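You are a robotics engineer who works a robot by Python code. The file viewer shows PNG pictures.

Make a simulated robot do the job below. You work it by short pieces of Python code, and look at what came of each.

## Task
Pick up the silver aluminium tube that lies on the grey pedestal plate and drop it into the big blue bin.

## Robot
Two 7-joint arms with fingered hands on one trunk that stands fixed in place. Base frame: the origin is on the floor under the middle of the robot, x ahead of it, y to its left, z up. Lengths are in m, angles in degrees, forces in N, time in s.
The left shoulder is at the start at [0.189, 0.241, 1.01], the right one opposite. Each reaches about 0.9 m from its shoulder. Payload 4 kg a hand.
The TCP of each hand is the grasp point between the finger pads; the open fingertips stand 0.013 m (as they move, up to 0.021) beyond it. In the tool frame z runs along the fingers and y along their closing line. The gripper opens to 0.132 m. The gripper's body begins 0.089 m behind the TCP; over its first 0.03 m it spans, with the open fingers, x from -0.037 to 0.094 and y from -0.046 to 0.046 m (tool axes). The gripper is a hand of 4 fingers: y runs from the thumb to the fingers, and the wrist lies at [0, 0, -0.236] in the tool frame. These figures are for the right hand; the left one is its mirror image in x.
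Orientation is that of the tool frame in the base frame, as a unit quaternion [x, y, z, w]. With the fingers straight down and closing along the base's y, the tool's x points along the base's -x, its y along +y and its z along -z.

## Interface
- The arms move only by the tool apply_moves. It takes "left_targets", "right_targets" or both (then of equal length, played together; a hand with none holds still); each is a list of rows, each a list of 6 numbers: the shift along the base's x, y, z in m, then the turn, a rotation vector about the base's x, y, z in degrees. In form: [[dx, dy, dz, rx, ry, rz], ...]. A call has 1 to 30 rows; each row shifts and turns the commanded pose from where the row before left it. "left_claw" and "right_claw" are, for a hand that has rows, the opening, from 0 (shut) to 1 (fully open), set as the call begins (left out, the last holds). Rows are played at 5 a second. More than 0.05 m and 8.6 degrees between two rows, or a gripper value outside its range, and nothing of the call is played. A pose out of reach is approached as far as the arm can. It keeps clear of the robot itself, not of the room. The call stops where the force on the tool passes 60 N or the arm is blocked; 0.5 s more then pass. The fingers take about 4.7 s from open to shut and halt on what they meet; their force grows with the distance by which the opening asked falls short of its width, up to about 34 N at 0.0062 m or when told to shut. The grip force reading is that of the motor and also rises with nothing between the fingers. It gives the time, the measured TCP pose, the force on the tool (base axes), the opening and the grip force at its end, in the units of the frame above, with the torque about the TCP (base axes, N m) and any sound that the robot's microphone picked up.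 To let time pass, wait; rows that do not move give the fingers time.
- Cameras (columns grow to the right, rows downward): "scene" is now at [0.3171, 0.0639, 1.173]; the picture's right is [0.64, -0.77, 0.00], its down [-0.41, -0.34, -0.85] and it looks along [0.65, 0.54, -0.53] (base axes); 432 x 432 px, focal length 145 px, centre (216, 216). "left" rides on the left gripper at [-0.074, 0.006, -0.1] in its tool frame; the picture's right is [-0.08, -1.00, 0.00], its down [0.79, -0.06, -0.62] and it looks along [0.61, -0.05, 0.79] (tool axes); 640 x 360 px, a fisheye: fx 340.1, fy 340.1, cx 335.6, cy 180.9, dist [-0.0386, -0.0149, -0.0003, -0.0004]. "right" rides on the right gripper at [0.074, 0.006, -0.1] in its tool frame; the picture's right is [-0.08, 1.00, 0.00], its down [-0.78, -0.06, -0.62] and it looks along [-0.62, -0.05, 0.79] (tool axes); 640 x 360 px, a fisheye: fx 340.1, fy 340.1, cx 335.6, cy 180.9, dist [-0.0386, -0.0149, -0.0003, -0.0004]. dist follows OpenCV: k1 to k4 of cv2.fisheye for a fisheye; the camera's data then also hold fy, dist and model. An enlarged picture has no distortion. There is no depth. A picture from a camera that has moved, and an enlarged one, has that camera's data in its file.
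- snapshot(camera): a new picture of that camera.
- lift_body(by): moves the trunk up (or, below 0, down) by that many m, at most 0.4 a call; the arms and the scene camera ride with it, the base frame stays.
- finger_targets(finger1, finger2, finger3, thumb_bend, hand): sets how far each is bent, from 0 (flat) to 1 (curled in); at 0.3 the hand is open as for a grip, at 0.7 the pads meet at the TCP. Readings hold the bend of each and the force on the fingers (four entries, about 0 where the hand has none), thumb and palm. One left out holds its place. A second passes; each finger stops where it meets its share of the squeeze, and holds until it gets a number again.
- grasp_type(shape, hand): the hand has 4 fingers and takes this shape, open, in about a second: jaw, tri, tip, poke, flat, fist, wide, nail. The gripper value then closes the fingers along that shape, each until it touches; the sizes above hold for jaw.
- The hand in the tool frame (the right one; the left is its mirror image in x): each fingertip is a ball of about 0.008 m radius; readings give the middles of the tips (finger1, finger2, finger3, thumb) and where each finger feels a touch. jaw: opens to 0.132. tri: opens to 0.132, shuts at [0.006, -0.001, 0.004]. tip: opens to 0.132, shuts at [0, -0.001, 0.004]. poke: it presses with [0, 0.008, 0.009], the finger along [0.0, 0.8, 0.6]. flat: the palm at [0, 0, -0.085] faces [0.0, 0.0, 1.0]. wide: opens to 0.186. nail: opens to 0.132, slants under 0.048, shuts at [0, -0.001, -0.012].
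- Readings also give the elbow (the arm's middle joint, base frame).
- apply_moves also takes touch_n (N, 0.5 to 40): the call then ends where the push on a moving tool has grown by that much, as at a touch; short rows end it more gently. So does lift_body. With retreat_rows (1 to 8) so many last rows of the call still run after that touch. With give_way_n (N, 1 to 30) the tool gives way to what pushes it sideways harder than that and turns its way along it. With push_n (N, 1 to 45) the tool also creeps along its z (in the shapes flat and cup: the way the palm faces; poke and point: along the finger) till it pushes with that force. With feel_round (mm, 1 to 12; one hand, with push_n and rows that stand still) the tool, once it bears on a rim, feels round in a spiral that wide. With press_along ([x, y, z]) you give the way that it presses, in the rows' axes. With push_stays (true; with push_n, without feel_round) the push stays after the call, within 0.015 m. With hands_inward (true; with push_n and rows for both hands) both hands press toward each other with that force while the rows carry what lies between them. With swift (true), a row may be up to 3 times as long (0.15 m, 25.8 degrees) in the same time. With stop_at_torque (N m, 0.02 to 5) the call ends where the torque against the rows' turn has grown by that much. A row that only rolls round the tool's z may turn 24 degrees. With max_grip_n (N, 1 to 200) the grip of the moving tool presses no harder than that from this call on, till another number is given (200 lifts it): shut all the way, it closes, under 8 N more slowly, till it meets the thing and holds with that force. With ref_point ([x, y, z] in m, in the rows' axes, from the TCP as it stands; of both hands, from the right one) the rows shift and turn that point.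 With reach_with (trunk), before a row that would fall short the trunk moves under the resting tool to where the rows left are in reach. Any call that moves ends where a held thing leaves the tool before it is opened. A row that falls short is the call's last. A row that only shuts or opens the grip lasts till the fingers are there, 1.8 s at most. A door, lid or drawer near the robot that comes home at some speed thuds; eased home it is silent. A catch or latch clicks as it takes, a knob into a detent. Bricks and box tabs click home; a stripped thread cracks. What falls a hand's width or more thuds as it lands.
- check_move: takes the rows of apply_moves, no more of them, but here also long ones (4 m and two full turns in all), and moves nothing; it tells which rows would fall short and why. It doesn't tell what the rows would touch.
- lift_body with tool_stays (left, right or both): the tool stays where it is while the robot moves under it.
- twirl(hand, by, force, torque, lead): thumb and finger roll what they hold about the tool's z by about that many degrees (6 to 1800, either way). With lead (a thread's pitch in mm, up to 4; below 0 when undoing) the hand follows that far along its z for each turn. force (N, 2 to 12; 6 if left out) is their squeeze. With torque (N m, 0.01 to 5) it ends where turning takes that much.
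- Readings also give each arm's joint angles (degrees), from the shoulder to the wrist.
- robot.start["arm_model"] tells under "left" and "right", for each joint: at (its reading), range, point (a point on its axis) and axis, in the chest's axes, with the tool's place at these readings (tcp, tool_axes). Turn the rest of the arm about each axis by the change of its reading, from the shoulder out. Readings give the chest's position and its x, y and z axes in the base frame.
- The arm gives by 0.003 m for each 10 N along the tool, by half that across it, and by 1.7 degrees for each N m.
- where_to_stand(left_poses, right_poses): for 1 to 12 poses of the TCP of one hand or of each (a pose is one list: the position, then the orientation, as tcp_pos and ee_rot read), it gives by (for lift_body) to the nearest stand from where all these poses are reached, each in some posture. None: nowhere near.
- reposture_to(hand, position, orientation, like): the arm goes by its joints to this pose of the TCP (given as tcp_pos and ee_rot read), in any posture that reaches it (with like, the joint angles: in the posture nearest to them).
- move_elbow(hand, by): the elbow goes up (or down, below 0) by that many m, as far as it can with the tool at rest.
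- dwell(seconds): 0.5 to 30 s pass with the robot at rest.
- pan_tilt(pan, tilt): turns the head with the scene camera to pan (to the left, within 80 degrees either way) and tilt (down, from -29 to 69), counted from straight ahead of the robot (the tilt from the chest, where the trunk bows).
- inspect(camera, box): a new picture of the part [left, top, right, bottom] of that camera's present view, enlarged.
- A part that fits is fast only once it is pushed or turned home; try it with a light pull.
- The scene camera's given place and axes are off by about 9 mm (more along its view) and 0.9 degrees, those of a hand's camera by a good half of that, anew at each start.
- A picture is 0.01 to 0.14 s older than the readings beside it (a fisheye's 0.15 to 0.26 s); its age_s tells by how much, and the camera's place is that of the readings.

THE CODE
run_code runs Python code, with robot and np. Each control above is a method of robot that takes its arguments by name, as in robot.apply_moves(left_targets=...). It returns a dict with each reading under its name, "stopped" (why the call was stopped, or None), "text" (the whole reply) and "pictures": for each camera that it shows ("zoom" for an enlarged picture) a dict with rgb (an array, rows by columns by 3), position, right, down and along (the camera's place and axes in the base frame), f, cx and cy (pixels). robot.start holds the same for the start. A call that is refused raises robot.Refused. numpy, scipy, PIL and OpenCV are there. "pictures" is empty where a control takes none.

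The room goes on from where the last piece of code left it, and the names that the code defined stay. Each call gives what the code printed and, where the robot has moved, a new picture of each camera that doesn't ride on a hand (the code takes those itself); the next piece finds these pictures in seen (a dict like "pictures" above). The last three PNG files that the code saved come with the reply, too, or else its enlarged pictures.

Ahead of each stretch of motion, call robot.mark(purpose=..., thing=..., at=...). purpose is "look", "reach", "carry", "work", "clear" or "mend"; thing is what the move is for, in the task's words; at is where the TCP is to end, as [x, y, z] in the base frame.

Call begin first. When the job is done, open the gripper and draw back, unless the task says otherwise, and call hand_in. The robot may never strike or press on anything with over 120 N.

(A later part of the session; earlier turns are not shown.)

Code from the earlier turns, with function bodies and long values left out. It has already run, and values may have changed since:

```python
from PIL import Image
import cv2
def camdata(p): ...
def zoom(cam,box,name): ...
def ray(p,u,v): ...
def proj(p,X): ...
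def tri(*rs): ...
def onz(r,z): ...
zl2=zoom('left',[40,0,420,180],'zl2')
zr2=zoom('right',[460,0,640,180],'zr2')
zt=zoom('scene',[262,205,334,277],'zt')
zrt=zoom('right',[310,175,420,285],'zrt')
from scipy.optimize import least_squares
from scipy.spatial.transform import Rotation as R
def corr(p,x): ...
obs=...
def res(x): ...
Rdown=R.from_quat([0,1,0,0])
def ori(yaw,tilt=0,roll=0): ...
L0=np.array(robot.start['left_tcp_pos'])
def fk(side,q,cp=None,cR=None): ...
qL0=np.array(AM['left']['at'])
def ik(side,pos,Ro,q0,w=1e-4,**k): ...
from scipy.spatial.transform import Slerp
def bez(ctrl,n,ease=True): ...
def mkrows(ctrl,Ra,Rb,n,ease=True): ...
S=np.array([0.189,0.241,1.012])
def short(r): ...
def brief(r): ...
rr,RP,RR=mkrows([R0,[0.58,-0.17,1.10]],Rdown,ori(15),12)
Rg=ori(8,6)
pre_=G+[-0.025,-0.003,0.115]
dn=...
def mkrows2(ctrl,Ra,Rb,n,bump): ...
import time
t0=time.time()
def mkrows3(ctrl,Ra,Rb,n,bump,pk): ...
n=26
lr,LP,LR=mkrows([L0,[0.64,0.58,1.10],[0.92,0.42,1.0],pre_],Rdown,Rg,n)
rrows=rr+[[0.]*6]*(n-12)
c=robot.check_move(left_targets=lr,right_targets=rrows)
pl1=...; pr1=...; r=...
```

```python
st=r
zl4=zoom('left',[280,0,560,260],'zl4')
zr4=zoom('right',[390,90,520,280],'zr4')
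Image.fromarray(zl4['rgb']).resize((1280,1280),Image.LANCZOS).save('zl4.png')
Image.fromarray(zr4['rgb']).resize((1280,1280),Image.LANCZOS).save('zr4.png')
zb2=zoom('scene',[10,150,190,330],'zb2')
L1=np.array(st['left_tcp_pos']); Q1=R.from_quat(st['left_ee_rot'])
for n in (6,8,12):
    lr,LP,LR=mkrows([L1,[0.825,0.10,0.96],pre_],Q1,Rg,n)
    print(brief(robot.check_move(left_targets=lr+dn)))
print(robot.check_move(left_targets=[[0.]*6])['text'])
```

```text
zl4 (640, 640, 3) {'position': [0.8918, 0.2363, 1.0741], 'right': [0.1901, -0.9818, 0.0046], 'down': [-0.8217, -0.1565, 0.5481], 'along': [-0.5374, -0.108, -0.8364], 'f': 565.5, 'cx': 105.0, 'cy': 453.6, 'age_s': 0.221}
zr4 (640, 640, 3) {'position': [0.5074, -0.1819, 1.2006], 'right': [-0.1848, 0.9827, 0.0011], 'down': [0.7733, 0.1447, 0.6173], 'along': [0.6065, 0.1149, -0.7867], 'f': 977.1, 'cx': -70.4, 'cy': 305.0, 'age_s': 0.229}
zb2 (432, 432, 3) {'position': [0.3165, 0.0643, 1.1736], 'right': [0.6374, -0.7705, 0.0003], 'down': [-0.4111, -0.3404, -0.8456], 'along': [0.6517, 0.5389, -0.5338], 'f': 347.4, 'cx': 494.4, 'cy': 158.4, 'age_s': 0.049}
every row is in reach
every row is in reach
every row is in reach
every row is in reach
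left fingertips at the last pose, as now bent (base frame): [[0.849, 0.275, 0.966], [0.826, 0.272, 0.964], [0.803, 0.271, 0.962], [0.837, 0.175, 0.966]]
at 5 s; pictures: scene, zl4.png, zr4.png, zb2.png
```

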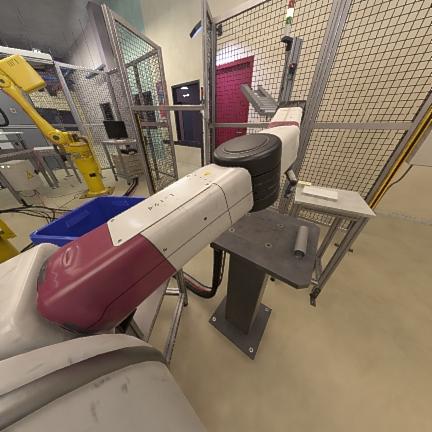

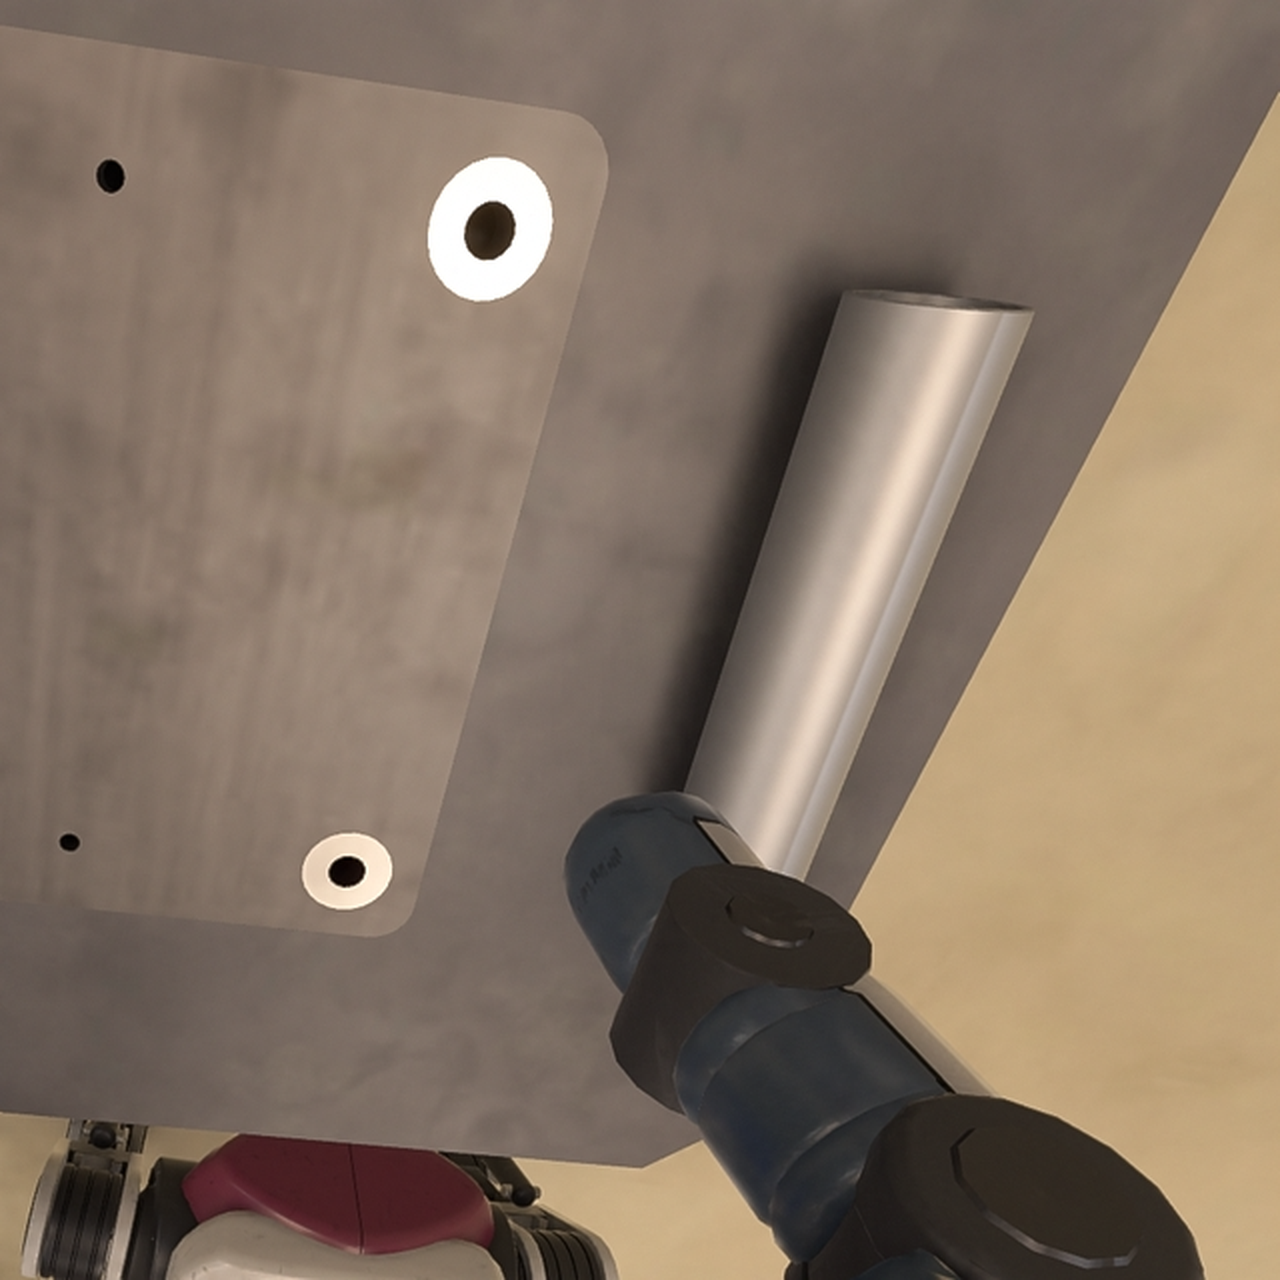

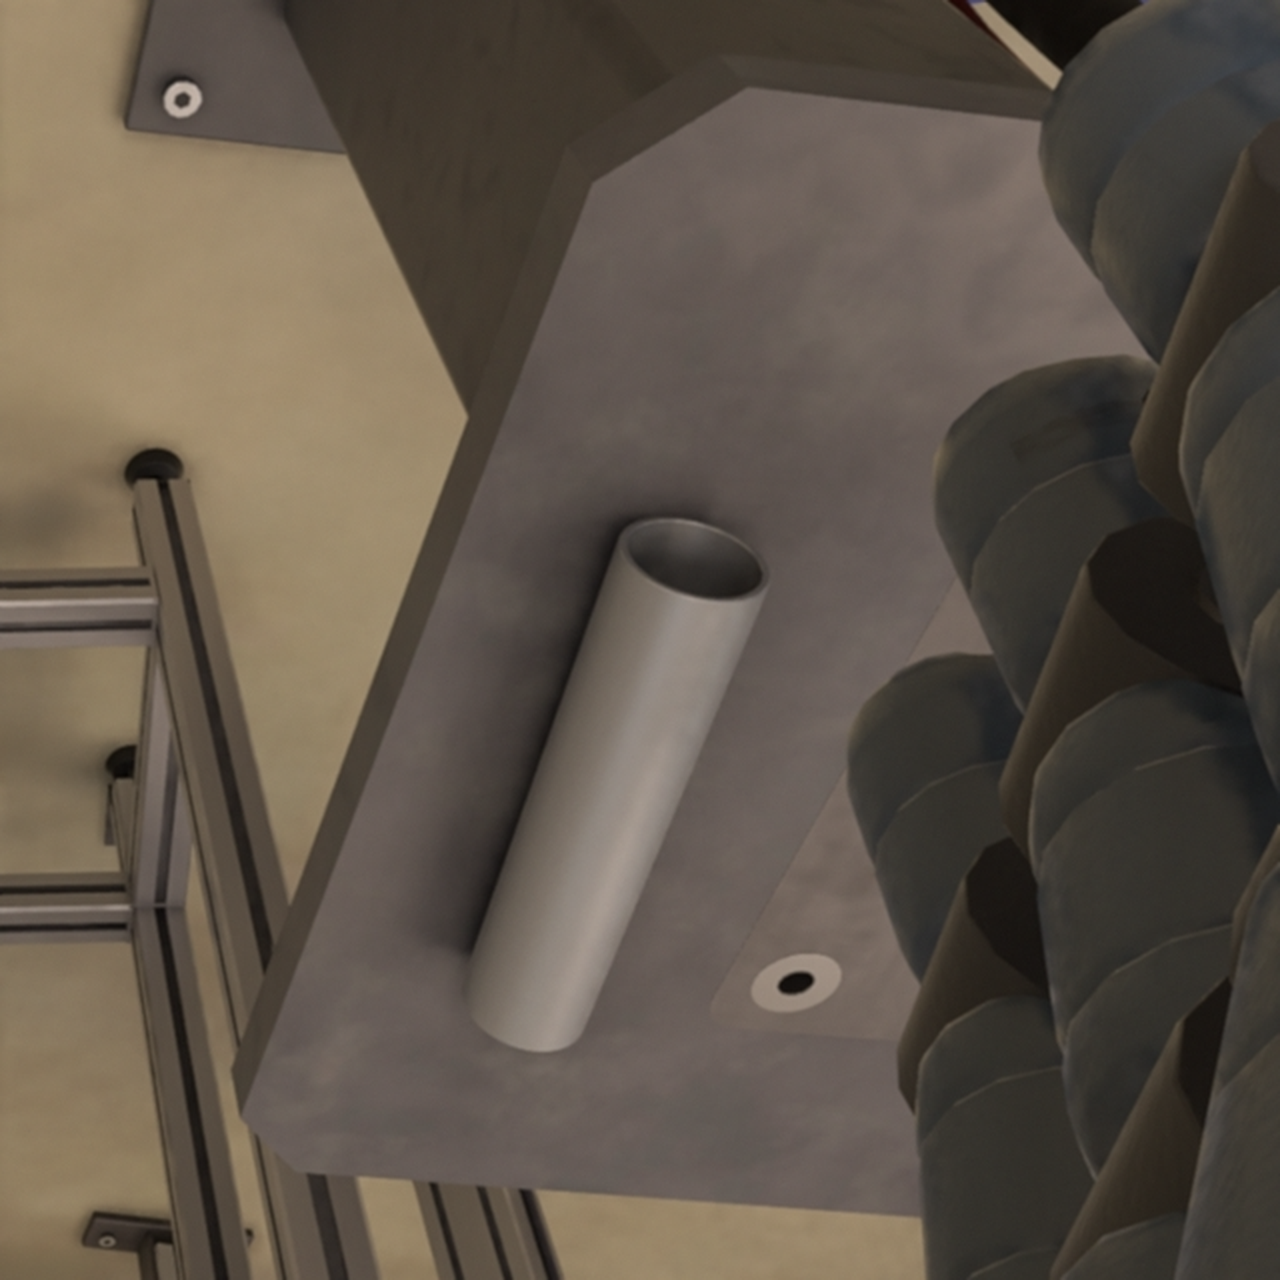

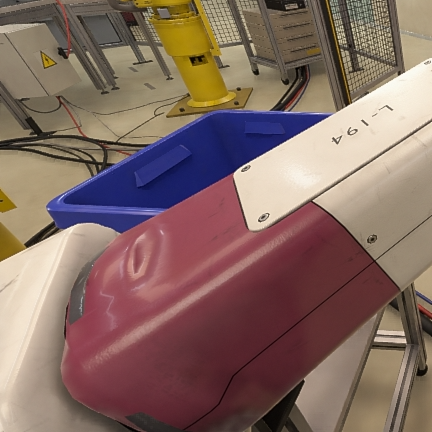

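```python
obs['h3']+=[('l',zl4,245,115),('r',zr4,398,491.5)]
obs['h1']+=[('l',zl4,173.3,435.6)]
obs['h5']+=[('l',zl4,34.8,421.2)]
obs['h6']+=[('l',zl4,55.2,88)]
obs['c1']+=[('l',zl4,321,583.5),('r',zr4,374,44)]
obs['c4']+=[('r',zr4,121,557)]
obs['c5']+=[('r',zr4,149,586)]
obs['tn']+=[('r',zr4,347,279.7)]
obs['b3']+=[('r',zr4,91.3,49.7)]
obs['b1']+=[('r',pr1,404,24)]
obs['b2']+=[('r',pr1,476,40)]
obs['tf']=[('l',zl4,469,150.3),('r',zr4,263.5,508),('r',zrt,280,492),('s',zt,250.5,145)]
obs['rim_l1']=[('l',zl2,82,170),('s',zb2,217,114)]
obs['rim_l2']=[('l',zl2,372,435),('s',zb2,52,206)]
names=list(obs); X0=np.array([tri(*[ray(p,u,v) for c,p,u,v in obs[n]])[0] for n in names])
s=least_squares(res,np.r_[np.zeros(18),0.79,X0.ravel()],loss='soft_l1')
C=s.x[:18].reshape(3,6); print(C[:,:3],np.degrees(C[:,3:]),s.x[18],s.cost)
cov=np.linalg.inv(s.jac.T@s.jac); print('sd z',cov[18,18]**.5)
P=dict(zip(names,s.x[19:].reshape(-1,3)))
for n in names: print(n,P[n])
ax=P['tf']-P['tn']; print('mid',(P['tf']+P['tn'])/2,'len',np.linalg.norm(ax),'yaw',np.degrees(np.arctan2(ax[1],ax[0])))
q=corr(zl4,C[2]); a=ray(q,421,146); b=ray(q,517,155)
print('dia',2*np.linalg.norm(P['tf']-a[0])*np.sin(np.arccos(a[1]@b[1])/2))
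# check the left camera against the fingertips
im=cv2.resize(pl1['rgb'],(1280,720),interpolation=cv2.INTER_CUBIC)
for t in st['left_fingertips']:
    X=L1+Q1.apply(t); u=proj(corr(pl1,C[2]),X)*2; rad=2*340*0.008/np.linalg.norm(X-pl1['position'])
    cv2.circle(im,tuple(int(v) for v in u),int(rad),(255,0,0),1)
Image.fromarray(im).save('chk.png')
```

```text
[[-0.0123  0.0043 -0.0193]
 [ 0.0014 -0.0048  0.0041]
 [-0.0022 -0.0006 -0.003 ]] [[ 0.0797 -0.0446 -0.6817]
 [ 0.4584 -0.0782 -0.2728]
 [-0.4378 -0.0635  0.0521]] 0.7985435221257553 42.646596178158845
sd z 0.0032860825571500627
h1 [0.7318 0.1663 0.7986]
h2 [0.7197 0.3257 0.7985]
h3 [0.8917 0.1775 0.7986]
h4 [0.8797 0.337  0.7985]
h5 [0.7263 0.246  0.7985]
h6 [0.886  0.2572 0.7984]
c1 [0.6333 0.0345 0.7983]
c2 [0.606  0.4219 0.7984]
c3 [0.6288 0.4461 0.7987]
c4 [0.9841 0.0339 0.7987]
c5 [1.0079 0.0605 0.7987]
tn [0.7396 0.0659 0.8167]
b1 [0.6767 0.0878 0.0259]
b2 [0.6563 0.3673 0.0262]
b3 [0.957  0.1093 0.0215]
rim_near [0.4156 0.4402 0.8763]
grip_top [0.2858 0.367  0.9626]
rim_far [0.6451 0.601  0.8833]
tf [0.8972 0.0882 0.8186]
rim_l1 [0.4395 0.9268 0.8657]
rim_l2 [0.1935 0.7329 0.8768]
mid [0.8184 0.0771 0.8176] len 0.15915925395785852 yaw 8.054683795602191
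dia 0.03475284785450411
at 5 s; pictures: chk.png
```

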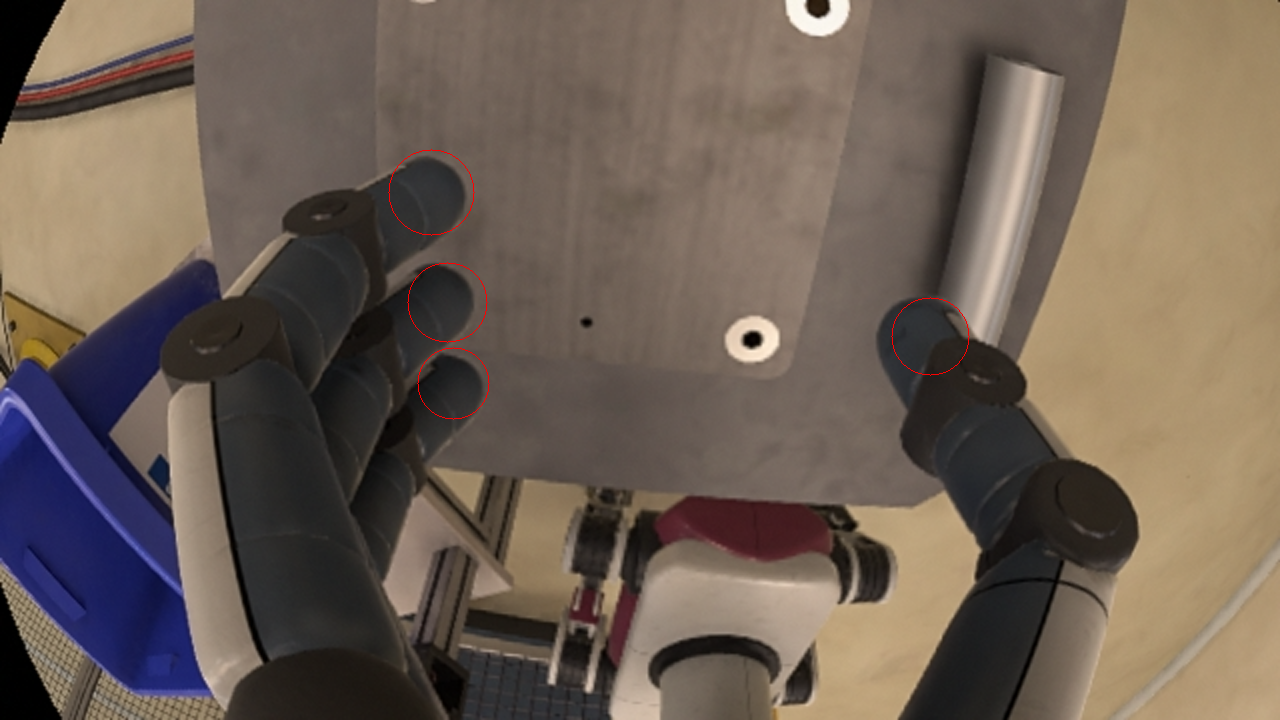

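```python
G=np.array([0.8175,0.0775,0.816]); Rg=ori(8,3); pre2=G+[-0.003,-0.0004,0.055]
lr,LP,LR=mkrows([L1,[0.818,0.14,0.95],[0.812,0.077,0.93],pre2],Q1,Rg,9)
W=LP-0.236*LR.apply([0,0,1]); print(LP,np.linalg.norm(W-S,axis=1))
c=robot.check_move(left_targets=lr+[list((G-pre2)/3)+[0,0,0]]*3); print(c['text'])
if 'every row' in c['text']:
    robot.mark(purpose='reach',thing='silver aluminium tube',at=[float(v) for v in pre2])
    st=robot.apply_moves(left_targets=lr)
    print('\n'.join(l for l in st['text'].split('\n') if not l.startswith('right')))
    pl2=robot.snapshot(camera='left')['pictures']['left']
    Image.fromarray(pl2['rgb']).resize((1280,720),Image.LANCZOS).save('l2.png')
    zr5=zoom('right',[380,130,540,300],'zr5')
```

```text
[[0.83   0.2227 0.968 ]
 [0.8289 0.215  0.9663]
 [0.8267 0.1997 0.9628]
 [0.8237 0.1767 0.9569]
 [0.8199 0.1466 0.9474]
 [0.8167 0.1179 0.9343]
 [0.8145 0.0931 0.9148]
 [0.8139 0.0809 0.8944]
 [0.8142 0.0775 0.8789]
 [0.8145 0.0771 0.871 ]] [0.6504 0.6495 0.6479 0.6461 0.645  0.6447 0.6446 0.6438 0.6428 0.6423]
every row is in reach
left fingertips at the last pose, as now bent (base frame): [[0.835, 0.13, 0.813], [0.812, 0.127, 0.812], [0.789, 0.125, 0.811], [0.826, 0.03, 0.814]]
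clock: 9.1
left_tcp_pos: [0.815, 0.0781, 0.8745]
left_ee_rot: [-0.07, 0.997, 0.003, 0.027]
left_ft_force: [0.6, 0.2, -0.8]
left_wrist_torque: [0.01, -0.02, 0.03]
left_opening: 0.0819
left_grip_force: 0.1
left_shape: jaw
left_bend: [0.45, 0.45, 0.45, 0.45]
left_finger forces: [0.0, 0.0, 0.1, 0.0, 0.0, 0.1]
left_fingertips: [[-0.0229, 0.0487, 0.0054], [0.0003, 0.0486, 0.0061], [0.0222, 0.0494, 0.0063], [-0.0003, -0.0499, 0.0038]]
left_joint angles: [148.8, -6.7, 27.8, 38.2, -24.0, -77.8, 120.8]
left_elbow: [0.5044, 0.1898, 1.1355]
left joints allow a turn about the tool's z of: [300.0, -60.0]
trunk travel left (down, up): [-0.033, 0.318]
chest position: [0.1718, 0.0003, 1.0219]
chest axes: [[0.8393, 0.0, -0.5436], [0.0, 1.0, 0.0001], [0.5436, 0.0, 0.8393]]
head pan, tilt: [39.6, 32.3]
zr5 (640, 640, 3) {'position': [0.5074, -0.1823, 1.2009], 'right': [-0.1847, 0.9827, 0.0015], 'down': [0.7732, 0.1444, 0.6175], 'along': [0.6066, 0.1152, -0.7866], 'f': 1041.8, 'cx': -137.5, 'cy': 185.3, 'age_s': 0.233}
at 9 s; pictures: scene, l2.png, zr5.png
```

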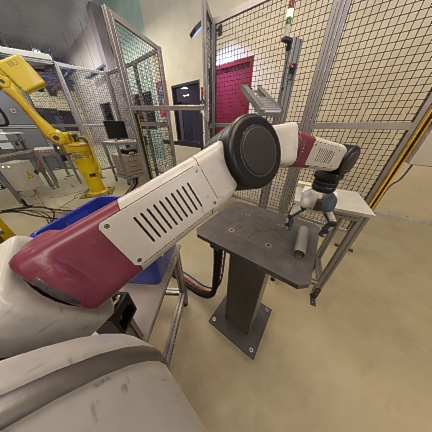

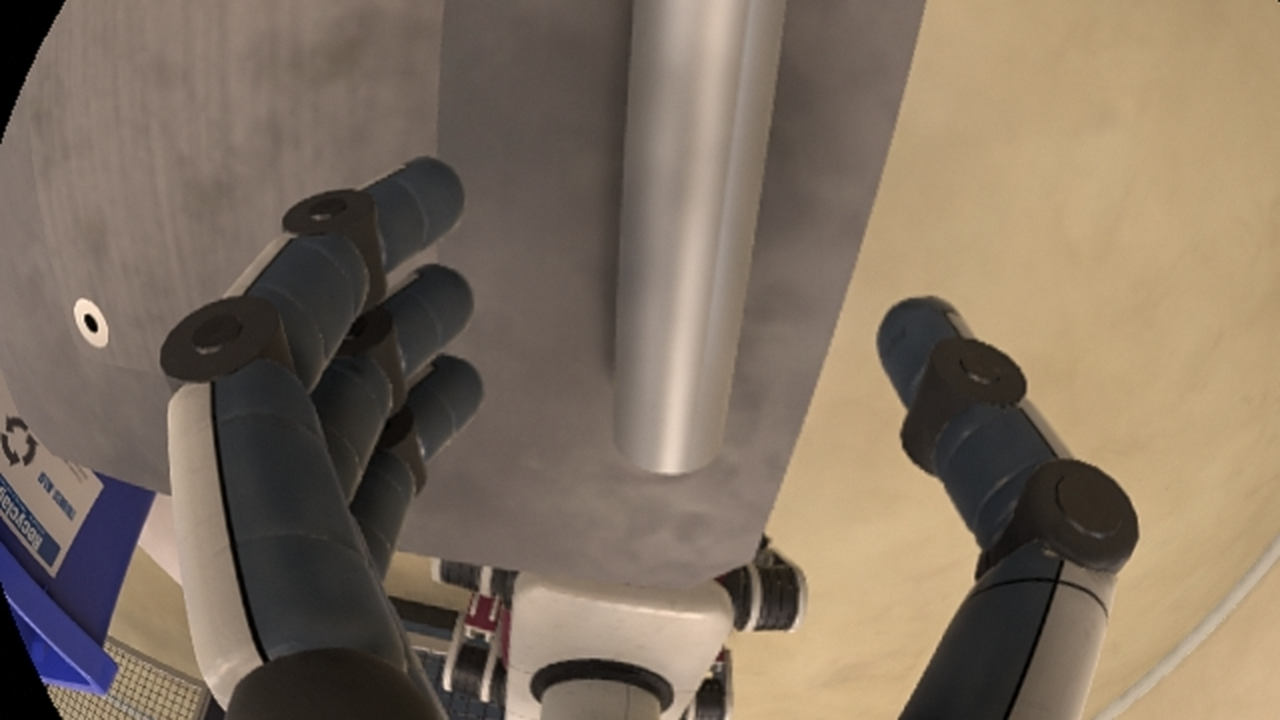

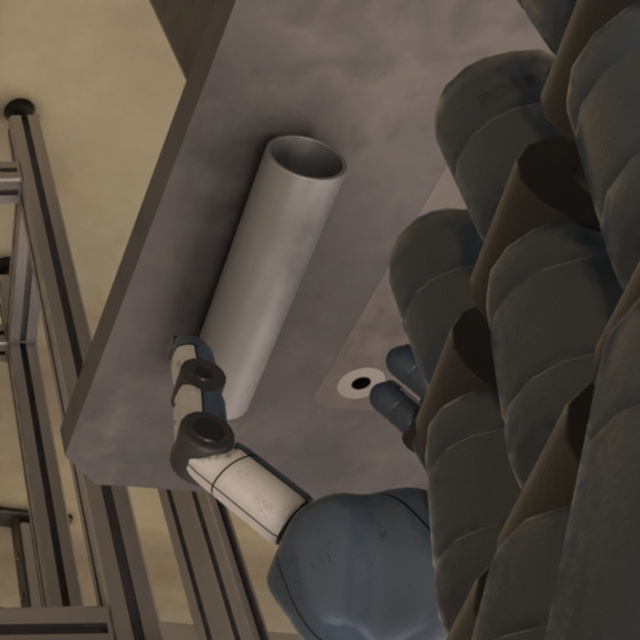

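```python
q2=corr(pl2,C[2])
print(tri(ray(q2,45.3,161.2),ray(corr(zl4,C[2]),173.3,435.6)))
for a,b in [((633,10),(783,10)),((621,220),(752,220)),((615,420),(726,420))]:
    ra=ray(q2,a[0]/2,a[1]/2); rb=ray(q2,b[0]/2,b[1]/2); m=(ra[1]+rb[1]); m/=np.linalg.norm(m)
    X=onz((ra[0],m),0.816); nrm=np.array([-np.sin(np.radians(8)),np.cos(np.radians(8)),0])
    print(X,'lateral',(X-G)@nrm,'width',(onz(ra,0.816)-onz(rb,0.816))@nrm)
L2=np.array(st['left_tcp_pos']); Q2=R.from_quat(st['left_ee_rot'])
print((Rg*Q2.inv()).as_rotvec(degrees=True))
for t in st['left_fingertips']: print(proj(corr(zr5,C[1]),L2+Q2.apply(t)))
print(proj(corr(zr5,C[1]),P['tn']),proj(corr(zr5,C[1]),P['h3']))
```

```text
(array([0.8044, 0.1969, 0.9043]), [np.float64(0.009786446805139647), np.float64(0.009786446805139733)])
[0.8704 0.0852 0.816 ] lateral 0.00026759061325283654 width 0.03503665857813572
[0.8151 0.0778 0.816 ] lateral 0.0005991872395402527 width 0.034108343899677956
[0.7478 0.0673 0.816 ] lateral -0.0004090550594348326 width 0.034909780358962444
[-0.1405  0.0927 -0.0357]
[386.6294 401.6441]
[402.779  364.5948]
[421.2692 328.5559]
[189.5124 361.1473]
[307.8545 157.6645] [362.1709 383.5873]
at 9 s; pictures: none, as the robot has not moved
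```

```python
def show(st): print('\n'.join(l for l in st['text'].split('\n') if not l.startswith(('right','chest','head','trunk'))))
G=np.array([0.8175,0.0775,0.8165])
robot.mark(purpose='reach',thing='silver aluminium tube',at=[float(v) for v in G])
d=(G-L2)
st=robot.apply_moves(left_targets=[list(map(float,d/6))+[0,0,0]]*6,left_claw=0.45,touch_n=4)
show(st)
if abs(st['left_tcp_pos'][2]-G[2])<0.005:
    st=robot.apply_moves(left_targets=[[0.]*6],left_claw=0.0,max_grip_n=15)
    show(st)
pl3=robot.snapshot(camera='left')['pictures']['left']
Image.fromarray(pl3['rgb']).resize((1280,720),Image.LANCZOS).save('l3.png')
z=zoom('scene',[255,180,345,270],'zs3')
```

```text
clock: 12.3
left_tcp_pos: [0.8172, 0.0785, 0.8145]
left_ee_rot: [-0.069, 0.997, 0.003, 0.027]
left_ft_force: [0.5, -0.7, 1.6]
left_wrist_torque: [0.03, 0.03, 0.0]
left_opening: 0.0593
left_grip_force: 0.0
left_shape: jaw
left_bend: [0.52, 0.52, 0.52, 0.52]
left_finger forces: [0.0, 0.0, 0.9, 0.1, 0.1, 0.0]
left_fingertips: [[-0.0231, 0.0376, 0.0048], [0.0005, 0.0375, 0.0052], [0.023, 0.0388, 0.0049], [-0.0004, -0.0389, 0.0038]]
left_touch: [-, -, [0.0278, 0.0381, 0.0135], -]
left_joint angles: [144.9, -6.0, 28.2, 41.3, -26.7, -71.5, 122.3]
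left_elbow: [0.5148, 0.1922, 1.1105]
left joints allow a turn about the tool's z of: [300.0, -60.0]
stopped in row 6 (left hand): the force on the tool changed by as much as was asked; the commanded pose now lies on the row's line, as far along as the tool got
clock: 14.6
left_tcp_pos: [0.8174, 0.0785, 0.8142]
left_ee_rot: [-0.07, 0.997, 0.003, 0.027]
left_ft_force: [0.0, -0.4, -0.4]
left_mean force: [-0.14, 0.3, 0.77]
left_wrist_torque: [0.01, -0.01, 0.04]
left_opening: 0.0292
left_grip_force: 15.4
left_shape: jaw
left_bend: [0.62, 0.62, 0.62, 0.61]
left_finger forces: [5.2, 4.7, 4.1, 0.1, 14.1, 0.1]
left_fingertips: [[-0.0229, 0.0217, 0.0055], [-0.0003, 0.0226, 0.0051], [0.0237, 0.0207, 0.0037], [0.0003, -0.0234, 0.0034]]
left_touch: [[-0.0223, 0.0158, 0.0038], [0.0007, 0.0162, 0.0033], [0.0231, 0.0158, 0.0025], [0.0006, -0.0166, 0.0012]]
left_joint angles: [145.0, -6.0, 28.2, 41.5, -26.7, -71.4, 122.4]
left_elbow: [0.5148, 0.1922, 1.1105]
left joints allow a turn about the tool's z of: [300.0, -60.0]
zs3 (432, 432, 3) {'position': [0.317, 0.064, 1.1731], 'right': [0.6374, -0.7706, 0.0], 'down': [-0.4113, -0.3402, -0.8457], 'along': [0.6516, 0.539, -0.5337], 'f': 694.9, 'cx': -187.2, 'cy': 172.8, 'age_s': 0.032}
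at 15 s; pictures: scene, l3.png, zs3.png
```

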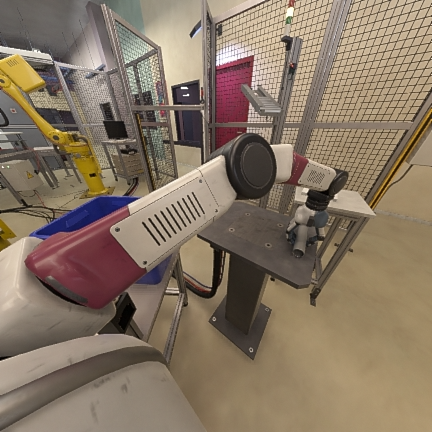

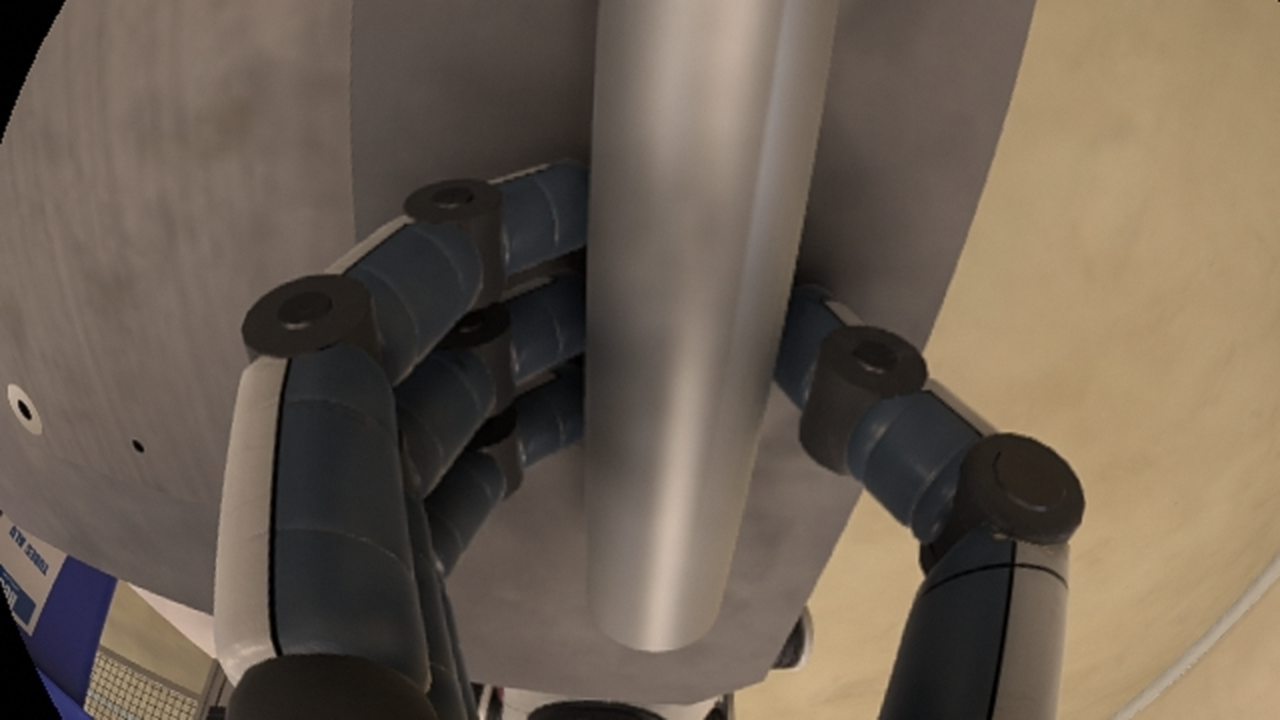

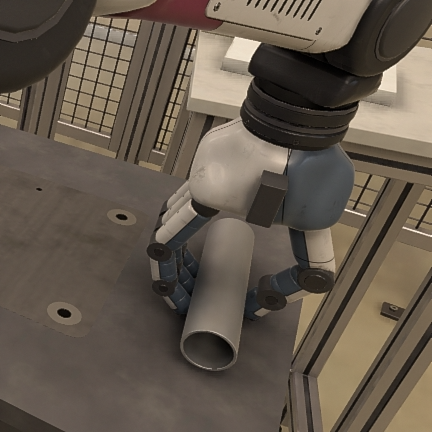

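```python
rim=np.array([P['rim_near'],P['rim_far'],P['rim_l1'],P['rim_l2']]); bc=rim.mean(0); print('bin centre',bc)
ql=corr(zl2,C[2])
for zf in (0.60,0.63,0.66):
    F=np.array([onz(ray(ql,*uv),zf) for uv in [(312,207),(467,28),(566,234),(420,346)]]); print(zf,F.mean(0),np.linalg.norm(F-np.roll(F,1,0),axis=1))
print('floor corner',tri(ray(ql,314,207),ray(corr(zr2,C[1]),500,397)))
def sim(q,LP,LR,pr=True):
    for p,r_ in zip(LP,LR):
        q,e=ik('left',p,r_,q,w=3e-3); pts=fk('left',q)[2]; a,b=pts[1],pts[3]; g=P['grip_top']
        t=np.clip((g-a)@(b-a)/((b-a)@(b-a)),0,1)
        if pr: print(p,np.round(q),round(e,4),b,round(np.linalg.norm(a+t*(b-a)-g),3))
    return q
_,LPa,LRa=mkrows([L0,[0.64,0.58,1.10],[0.92,0.42,1.0],pre_],Rdown,ori(8,6),26)
print('model of first move',sim(qL0,LPa[:21],LRa[:21],False))
L3=np.array(st['left_tcp_pos']); Q3=R.from_quat(st['left_ee_rot']); q3=np.array(st['left_joint angles'])
D=np.array([0.432,0.662,0.79]); Rd=ori(70,0)
ctrl=[L3,L3+[0,0,0.13],[0.78,0.16,1.02],[0.64,0.48,1.0],[0.45,0.64,1.04],D+[0,0,0.22],D]
lr,LP,LR=mkrows(ctrl,Q3,Rd,28)
sim(q3,LP,LR)
print(np.linalg.norm(np.array(lr)[:,:3],axis=1).max(),robot.check_move(left_targets=lr)['text'])
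```

```text
bin centre [0.4234 0.6752 0.8755]
0.6 [0.4257 0.6832 0.6   ] [0.2354 0.3115 0.2378 0.3228]
0.63 [0.4261 0.6757 0.63  ] [0.2248 0.2974 0.2271 0.3082]
0.66 [0.4265 0.6682 0.66  ] [0.2142 0.2834 0.2163 0.2936]
floor corner (array([0.4257, 0.8632, 0.6211]), [np.float64(0.002844635087678898), np.float64(0.002844635087678941)])
model of first move [ 140.6349  -18.1668  -88.0651   32.6227   84.5645 -101.0454   81.6786]
[0.8174 0.0785 0.8142] [145.  -6.  28.  41. -27. -71. 122.] 0.0 [0.5145 0.1907 1.1122] 0.156
[0.8173 0.0786 0.822 ] [145.  -6.  28.  41. -27. -72. 123.] 0.0 [0.5135 0.1905 1.1154] 0.156
[0.8168 0.0798 0.8376] [146.  -6.  28.  41. -26. -74. 123.] 0.0 [0.5113 0.1908 1.1222] 0.157
[0.8148 0.0842 0.8605] [149.  -6.  28.  41. -26. -76. 124.] 0.0 [0.5074 0.1936 1.1341] 0.157
[0.8093 0.096  0.8888] [152.  -4.  28.  43. -25. -77. 126.] 0.0 [0.5004 0.2026 1.1538] 0.158
[0.7981 0.1193 0.9179] [157.  -1.  28.  48. -24. -78. 128.] 0.0 [0.4881 0.2213 1.1815] 0.158
[0.7837 0.1483 0.9396] [162.   3.  27.  55. -24. -77. 129.] 0.0 [0.4725 0.2442 1.2074] 0.158
[0.7674 0.1799 0.9557] [167.   7.  26.  61. -25. -76. 130.] 0.0 [0.455 0.268 1.229] 0.158
[0.7499 0.2126 0.968 ] [170.  13.  28.  67. -30. -77. 134.] 0.0 [0.439  0.3041 1.2402] 0.155
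[0.7315 0.2457 0.9776] [170.  23.  38.  72. -42. -81. 141.] 0.0001 [0.4269 0.3582 1.2316] 0.147
[0.7124 0.2789 0.9853] [170.  31.  45.  76. -51. -85. 146.] 0.0 [0.4121 0.4017 1.2192] 0.139
[0.6927 0.3121 0.9915] [170.  39.  50.  80. -57. -90. 150.] 0.0 [0.3954 0.4384 1.2044] 0.131
[0.6725 0.3451 0.9964] [170.  46.  55.  83. -61. -94. 152.] 0.0 [0.3773 0.4695 1.1878] 0.124
[0.6516 0.378  1.0002] [170.  52.  58.  86. -65. -99. 154.] 0.0 [0.3584 0.4958 1.17  ] 0.117
[0.6303 0.4106 1.003 ] [ 170.   58.   62.   88.  -68. -103.  155.] 0.0 [0.339  0.5177 1.1516] 0.112
[0.6083 0.4428 1.0048] [ 170.   64.   65.   89.  -72. -107.  155.] 0.0 [0.3195 0.5358 1.1329] 0.107
[0.5859 0.4748 1.0055] [ 170.   69.   68.   90.  -74. -111.  155.] 0.0 [0.3002 0.5504 1.1144] 0.104
[0.5629 0.5064 1.0047] [ 170.   74.   71.   90.  -77. -115.  154.] 0.0003 [0.2812 0.5619 1.0963] 0.102
[0.5393 0.5374 1.0021] [ 170.   78.   72.   91.  -81. -115.  153.] 0.018 [0.2624 0.5712 1.0767] 0.101
[0.5153 0.5678 0.9968] [ 170.   83.   72.   91.  -84. -115.  150.] 0.0333 [0.2437 0.578  1.0573] 0.101
[0.4912 0.5969 0.987 ] [ 170.   88.   73.   91.  -88. -115.  148.] 0.0447 [0.225  0.5825 1.0378] 0.102
[0.4683 0.6232 0.9697] [  93.   98.  147.   93.  -85. -115.  145.] 0.0134 [0.1747 0.5831 1.0494] 0.12
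[0.4499 0.6433 0.942 ] [  93.  101.  142.   91.  -84. -112.  144.] 0.0 [0.1605 0.5814 1.0566] 0.125
[0.4391 0.6547 0.9064] [  93.  106.  133.   93.  -82. -103.  144.] 0.0 [0.1387 0.5775 1.0657] 0.132
[0.4342 0.6597 0.868 ] [ 92. 108. 126.  94. -81. -95. 145.] 0.0 [0.1284 0.5753 1.069 ] 0.135
[0.4326 0.6614 0.8369] [ 91. 108. 121.  95. -81. -90. 147.] 0.0 [0.1259 0.5748 1.0692] 0.136
[0.4321 0.6619 0.8134] [ 91. 108. 118.  96. -81. -86. 148.] 0.0 [0.1263 0.575  1.0682] 0.136
[0.432  0.662  0.7978] [ 90. 108. 116.  96. -81. -83. 149.] 0.0 [0.1276 0.5755 1.0671] 0.135
[0.432 0.662 0.79 ] [ 90. 108. 115.  96. -81. -82. 150.] 0.0 [0.1284 0.5757 1.0663] 0.135
0.03907013813441873 left hand would fall short: row 18, 19, 20, 21 (row 18: joint 1, 6 at its end (1 is at the shoulder); short by 0.04 m and 3.0 degrees; another posture of the arm reaches the last pose; with reach_with the robot looks for a place from which the rows are in reach)
left fingertips at the last pose, as now bent (base frame): [[0.42, 0.691, 0.787], [0.412, 0.669, 0.787], [0.405, 0.647, 0.788], [0.455, 0.654, 0.789]]
at 15 s; pictures: scene
```

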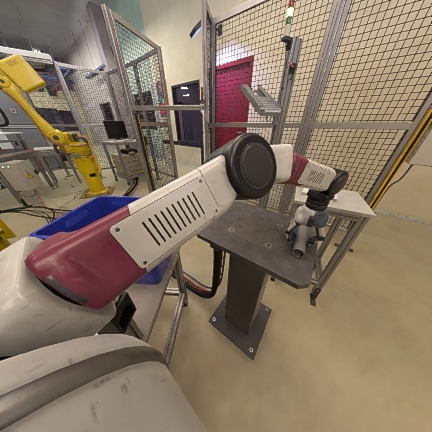

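```python
U=L3+np.array([-0.012,0.025,0.125])
lrU,LPu,LRu=mkrows([L3,L3+[0,0,0.08],U],Q3,ori(10,3),6)
qU=sim(q3,LPu,LRu)
def clr(q):
    pts=fk('left',q)[2]; a,b=pts[1],pts[3]; g=P['grip_top']
    t=np.clip((g-a)@(b-a)/((b-a)@(b-a)),0,1); return round(np.linalg.norm(a+t*(b-a)-g),3)
def ik_q1(pos,Ro,q0,q1):
    def f(q):
        t,T,_,_=fk('left',q); return np.r_[t-pos,0.3*(R.from_matrix(T)*Ro.inv()).as_rotvec(),0.01*(q[0]-q1)]
    s=least_squares(f,q0); return s.x,np.linalg.norm(s.fun)
for A,yaw,tl in [([0.48,0.68,0.97],70,0),([0.50,0.68,0.96],70,-5),([0.46,0.70,0.98],70,0)]:
    qA,e=ik_q1(np.array(A),ori(yaw,tl),np.array([165,25,-70,70,30,-100,80.]),166); print('A',A,qA.round(),e)
    for u in np.linspace(0,1,11):
        q=qU+u*(qA-qU); t,T,pts,_=fk('left',q)
        print('  ',t,'tilt',round(np.degrees(np.arccos(-T[2,2]/1.0002))),'low',round(t[2]-0.018-0.08*abs(T[2,0]),3),pts[3],clr(q))
```

```text
[0.8174 0.0785 0.8142] [145.  -6.  28.  41. -27. -71. 122.] 0.0 [0.5145 0.1907 1.1122] 0.156
[0.8173 0.0786 0.825 ] [145.  -6.  28.  41. -27. -72. 122.] 0.0 [0.5131 0.1906 1.1166] 0.156
[0.8169 0.0796 0.8466] [147.  -6.  29.  40. -26. -75. 122.] 0.0 [0.5102 0.1908 1.1253] 0.157
[0.815  0.0835 0.8787] [149.  -6.  29.  39. -26. -78. 122.] 0.0 [0.5055 0.1923 1.1386] 0.158
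[0.8114 0.091  0.91  ] [152.  -5.  29.  38. -25. -81. 122.] 0.0 [0.4999 0.1967 1.1532] 0.159
[0.8077 0.0987 0.9298] [154.  -4.  30.  39. -25. -83. 121.] 0.0 [0.4953 0.2019 1.1643] 0.159
[0.8054 0.1035 0.9392] [155.  -3.  30.  40. -25. -83. 121.] 0.0 [0.4926 0.2054 1.1704] 0.159
A [0.48, 0.68, 0.97] [166.  16. -80.  75.  44. -82.  76.] 2.1510985467672504e-11
   [0.8054 0.1035 0.9392] tilt 3 low 0.917 [0.4926 0.2054 1.1704] 0.159
   [0.7981 0.1671 0.9211] tilt 3 low 0.903 [0.4918 0.2226 1.1748] 0.157
   [0.7849 0.2332 0.9079] tilt 7 low 0.885 [0.4897 0.2401 1.1797] 0.155
   [0.7653 0.3001 0.8997] tilt 10 low 0.873 [0.4862 0.2579 1.185 ] 0.153
   [0.7394 0.3658 0.8965] tilt 12 low 0.867 [0.4814 0.2755 1.1906] 0.151
   [0.7077 0.429  0.8982] tilt 13 low 0.867 [0.4751 0.2928 1.1965] 0.15
   [0.6708 0.4886 0.9044] tilt 12 low 0.873 [0.4675 0.3095 1.2025] 0.148
   [0.6291 0.5438 0.9149] tilt 11 low 0.885 [0.4587 0.3254 1.2086] 0.147
   [0.5833 0.5944 0.9293] tilt 9 low 0.902 [0.449  0.3404 1.2147] 0.146
   [0.5335 0.6399 0.9476] tilt 5 low 0.924 [0.4384 0.3542 1.2207] 0.145
   [0.48 0.68 0.97] tilt 1 low 0.952 [0.4272 0.3669 1.2264] 0.145
A [0.5, 0.68, 0.96] [166.  22. -74.  66.  39. -87.  82.] 6.624516444920317e-07
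   [0.8054 0.1035 0.9392] tilt 3 low 0.917 [0.4926 0.2054 1.1704] 0.159
   [0.8008 0.1698 0.9269] tilt 3 low 0.909 [0.4919 0.2253 1.175 ] 0.157
   [0.7899 0.2373 0.9181] tilt 6 low 0.897 [0.4897 0.2456 1.1797] 0.154
   [0.7724 0.3044 0.9129] tilt 8 low 0.888 [0.4859 0.266  1.1846] 0.152
   [0.7485 0.3698 0.9111] tilt 10 low 0.884 [0.4805 0.2863 1.1896] 0.15
   [0.7186 0.4323 0.9124] tilt 11 low 0.883 [0.4736 0.3062 1.1945] 0.147
   [0.6833 0.491  0.9167] tilt 11 low 0.886 [0.4652 0.3256 1.1993] 0.145
   [0.6433 0.5454 0.9237] tilt 11 low 0.893 [0.4555 0.3443 1.204 ] 0.143
   [0.5991 0.5952 0.9333] tilt 10 low 0.903 [0.4447 0.3619 1.2084] 0.141
   [0.5512 0.6401 0.9453] tilt 8 low 0.917 [0.4329 0.3785 1.2124] 0.14
   [0.5  0.68 0.96] tilt 5 low 0.935 [0.4204 0.394  1.216 ] 0.139
A [0.46, 0.7, 0.98] [166.  20. -84.  72.  45. -85.  73.] 3.391891274521248e-11
   [0.8054 0.1035 0.9392] tilt 3 low 0.917 [0.4926 0.2054 1.1704] 0.159
   [0.799  0.1722 0.9227] tilt 3 low 0.904 [0.4919 0.2246 1.1748] 0.157
   [0.7857 0.2429 0.9111] tilt 7 low 0.889 [0.4897 0.2442 1.1796] 0.155
   [0.7652 0.3136 0.9045] tilt 9 low 0.878 [0.4859 0.264  1.1848] 0.152
   [0.7377 0.3824 0.9027] tilt 11 low 0.874 [0.4805 0.2836 1.1902] 0.15
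   [0.7038 0.448  0.9055] tilt 12 low 0.875 [0.4735 0.3028 1.1958] 0.148
   [0.664  0.5092 0.9126] tilt 12 low 0.881 [0.4651 0.3213 1.2014] 0.146
   [0.6193 0.5653 0.9237] tilt 11 low 0.894 [0.4553 0.3389 1.2071] 0.144
   [0.57   0.6161 0.9386] tilt 8 low 0.911 [0.4445 0.3553 1.2126] 0.143
   [0.5168 0.6611 0.9573] tilt 5 low 0.934 [0.4328 0.3705 1.2178] 0.142
   [0.46 0.7  0.98] tilt 1 low 0.962 [0.4205 0.3844 1.2227] 0.142
at 15 s; pictures: none, as the robot has not moved
```

```python
U=np.array([0.795,0.115,1.0]); RU=ori(11,3)
lrU,LPu,LRu=mkrows([L3,L3+[0,0,0.11],U],Q3,RU,7)
qU=sim(q3,LPu,LRu,False); print(qU, np.linalg.norm(np.array(lrU)[:,:3],axis=1), brief(robot.check_move(left_targets=lrU)))
A=np.array([0.455,0.69,1.015]); RA=ori(70,0)
qA,e=ik_q1(A,RA,np.array([165,25,-70,70,30,-100,80.]),165); print(qA.round(1),e)
for u in np.linspace(0,1,11):
    q=qU+u*(qA-qU); t,T,pts,_=fk('left',q)
    print('  ',t,'tilt',round(np.degrees(np.arccos(-T[2,2]/1.0002))),'low',round(t[2]-0.018-0.08*abs(T[2,0]),3),pts[3],clr(q))
D=np.array([0.432,0.672,0.76])
lrD,LPd,LRd=mkrows([A,[0.432,0.672,0.93],D],RA,RA,9)
sim(qA,LPd,LRd)
```

```text
[158.4846  -3.1925  30.1622  34.8924 -24.0125 -90.9378 120.4205] [0.0129 0.0257 0.0385 0.0385 0.0385 0.0257 0.0129] every row is in reach
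[165.   17.7 -90.1  70.4  48.1 -91.3  71.3] 9.969625157054185e-11
   [0.795 0.115 1.   ] tilt 3 low 0.978 [0.4827 0.2065 1.1884] 0.16
   [0.7888 0.179  0.9778] tilt 4 low 0.959 [0.4831 0.2248 1.1903] 0.158
   [0.7756 0.246  0.9603] tilt 7 low 0.936 [0.482  0.2436 1.1927] 0.156
   [0.7553 0.3137 0.9481] tilt 11 low 0.92 [0.4794 0.2625 1.1957] 0.154
   [0.7279 0.3802 0.9415] tilt 13 low 0.91 [0.4753 0.2812 1.199 ] 0.152
   [0.6941 0.4439 0.9404] tilt 14 low 0.906 [0.4696 0.2994 1.2028] 0.15
   [0.6547 0.5035 0.9446] tilt 14 low 0.91 [0.4626 0.3168 1.2068] 0.148
   [0.6106 0.5585 0.9542] tilt 13 low 0.921 [0.4544 0.3332 1.2111] 0.146
   [0.5623 0.6082 0.969 ] tilt 10 low 0.939 [0.4452 0.3483 1.2154] 0.145
   [0.5103 0.6522 0.9892] tilt 6 low 0.964 [0.4354 0.3621 1.2198] 0.144
   [0.455 0.69  1.015] tilt 1 low 0.997 [0.4252 0.3744 1.2241] 0.143
[0.455 0.69  1.015] [165.  18. -90.  70.  48. -91.  71.] 0.0 [0.4252 0.3744 1.2241] 0.143
[0.4524 0.688  1.0048] [164.  17. -90.  73.  49. -90.  70.] 0.0 [0.4282 0.3713 1.2226] 0.143
[0.4479 0.6845 0.9841] [163.  16. -88.  77.  49. -87.  68.] 0.0 [0.4339 0.3666 1.2189] 0.143
[0.4427 0.6804 0.9526] [162.  16. -87.  82.  51. -82.  66.] 0.0 [0.4416 0.3631 1.2117] 0.142
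[0.4379 0.6766 0.9101] [159.  16. -84.  87.  53. -77.  63.] 0.0 [0.4505 0.3632 1.1997] 0.139
[0.4347 0.6741 0.8673] [157.  17. -80.  91.  56. -72.  61.] 0.0 [0.4581 0.3676 1.1856] 0.135
[0.4329 0.6727 0.8244] [154.  18. -76.  93.  59. -67.  59.] 0.0 [0.4644 0.3753 1.1691] 0.13
[0.4322 0.6722 0.7922] [152.  19. -73.  94.  62. -64.  58.] 0.0 [0.4682 0.3826 1.1553] 0.125
[0.432  0.672  0.7707] [150.  21. -71.  94.  63. -62.  57.] 0.0 [0.4703 0.388  1.1453] 0.121
[0.432 0.672 0.76 ] [149.  21. -69.  94.  64. -61.  57.] 0.0 [0.4713 0.3909 1.1401] 0.119
at 15 s; pictures: scene
```

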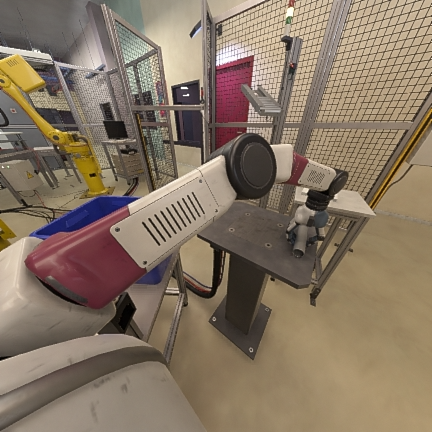

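```python
for Uz in (0.96,0.975):
  U=np.array([0.795,0.115,Uz]); lrU,LPu,LRu=mkrows([L3,L3+[0,0,0.10],U],Q3,RU,6); qU=sim(q3,LPu,LRu,False)
  for A in ([0.47,0.70,1.03],[0.47,0.70,1.06],[0.48,0.72,1.04],[0.48,0.70,1.08]):
    A=np.array(A); qA,e=ik_q1(A,RA,np.array([165,25,-80,70,40,-100,80.]),165)
    T=[fk('left',qU+u*(qA-qU)) for u in np.linspace(0,1,41)]
    zmin=min(t[0][2] for t in T); low=min(t[0][2]-0.018-0.08*abs(t[1][2,0]) for t in T if t[0][1]>0.47)
    _,LPd,LRd=mkrows([A,[0.44,0.668,0.93],[0.44,0.668,0.79]],RA,RA,9); qD=sim(qA,LPd,LRd,False)
    print(Uz,A,qA.round(),'dip',round(Uz-zmin,3),'low at bin',round(low,3),'clr',clr(qD))
```

```text
0.96 [0.47 0.7  1.03] [165.  20. -90.  63.  48. -95.  75.] dip 0.033 low at bin 0.903 clr 0.125
0.96 [0.47 0.7  1.06] [ 165.   22.  -95.   57.   51. -101.   76.] dip 0.023 low at bin 0.918 clr 0.122
0.96 [0.48 0.72 1.04] [165.  26. -91.  52.  49. -98.  79.] dip 0.018 low at bin 0.924 clr 0.125
0.96 [0.48 0.7  1.08] [ 165.   24.  -97.   50.   53. -105.   79.] dip 0.015 low at bin 0.935 clr 0.121
0.975 [0.47 0.7  1.03] [165.  20. -90.  63.  48. -95.  75.] dip 0.037 low at bin 0.911 clr 0.125
0.975 [0.47 0.7  1.06] [ 165.   22.  -95.   57.   51. -101.   76.] dip 0.027 low at bin 0.928 clr 0.122
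0.975 [0.48 0.72 1.04] [165.  26. -91.  52.  49. -98.  79.] dip 0.021 low at bin 0.932 clr 0.125
0.975 [0.48 0.7  1.08] [ 165.   24.  -97.   50.   53. -105.   79.] dip 0.017 low at bin 0.943 clr 0.121
at 15 s; pictures: none, as the robot has not moved
```

```python
U=np.array([0.795,0.115,0.98]); lrU,LPu,LRu=mkrows([L3,L3+[0,0,0.10],U],Q3,RU,7)
A=np.array([0.475,0.715,1.04]); qA,e=ik_q1(A,RA,np.array([165,25,-80,70,40,-100,80.]),165)
robot.mark(purpose='carry',thing='silver aluminium tube',at=[float(v) for v in A])
st=robot.apply_moves(left_targets=lrU); show(st)
if st['stopped'] is None and 0.025<st['left_opening']<0.036 and np.linalg.norm(np.array(st['left_tcp_pos'])-U)<0.01 and abs(st['left_joint angles'][2]-30)<20:
    try:
        st=robot.reposture_to(hand='left',position=[float(v) for v in A],orientation=[float(v) for v in RA.as_quat()],like=[float(v) for v in qA]); show(st)
    except robot.Refused as ex: print('refused',ex)
pl4=robot.snapshot(camera='left')['pictures']['left']
Image.fromarray(pl4['rgb']).resize((1280,720),Image.LANCZOS).save('l4.png')
```

```text
clock: 16.5
left_tcp_pos: [0.7964, 0.1157, 0.9821]
left_ee_rot: [-0.092, 0.995, 0.002, 0.025]
left_ft_force: [0.3, -0.1, -0.1]
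left_wrist_torque: [0.0, 0.01, 0.01]
left_opening: 0.0291
left_grip_force: 15.8
left_shape: jaw
left_bend: [0.62, 0.62, 0.62, 0.61]
left_finger forces: [5.2, 4.8, 3.8, 0.0, 14.0, 0.0]
left_fingertips: [[-0.0229, 0.0217, 0.0055], [-0.0003, 0.0226, 0.0051], [0.0229, 0.0214, 0.0045], [0.0003, -0.0234, 0.0034]]
left_touch: [[-0.023, 0.0154, 0.0035], [0.0002, 0.0162, 0.0025], [0.023, 0.0155, 0.0014], [0.0004, -0.0168, 0.0013]]
left_joint angles: [159.1, -3.0, 27.8, 38.8, -22.0, -87.4, 120.1]
left_elbow: [0.4823, 0.2108, 1.1882]
left joints allow a turn about the tool's z of: [300.0, -60.0]
clock: 20.2
left_tcp_pos: [0.4754, 0.7147, 1.0402]
left_ee_rot: [-0.574, 0.819, -0.001, 0.001]
left_ft_force: [1.0, -0.8, -0.7]
left_wrist_torque: [0.05, 0.01, 0.06]
left_opening: 0.0288
left_grip_force: 14.6
left_shape: jaw
left_bend: [0.62, 0.62, 0.63, 0.61]
left_finger forces: [5.2, 4.4, 3.5, 0.0, 13.1, 0.0]
left_fingertips: [[-0.0229, 0.0217, 0.0055], [-0.0002, 0.0207, 0.0049], [0.0229, 0.0214, 0.0045], [0.0003, -0.0234, 0.0034]]
left_touch: [[-0.0229, 0.0158, 0.0036], [-0.0006, 0.0159, 0.002], [0.023, 0.0158, 0.0018], [-0.0006, -0.0166, 0.0007]]
left_joint angles: [165.1, 24.2, -91.3, 55.1, 49.4, -98.0, 77.3]
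left_elbow: [0.4152, 0.4085, 1.2103]
at 20 s; pictures: scene, l4.png
```

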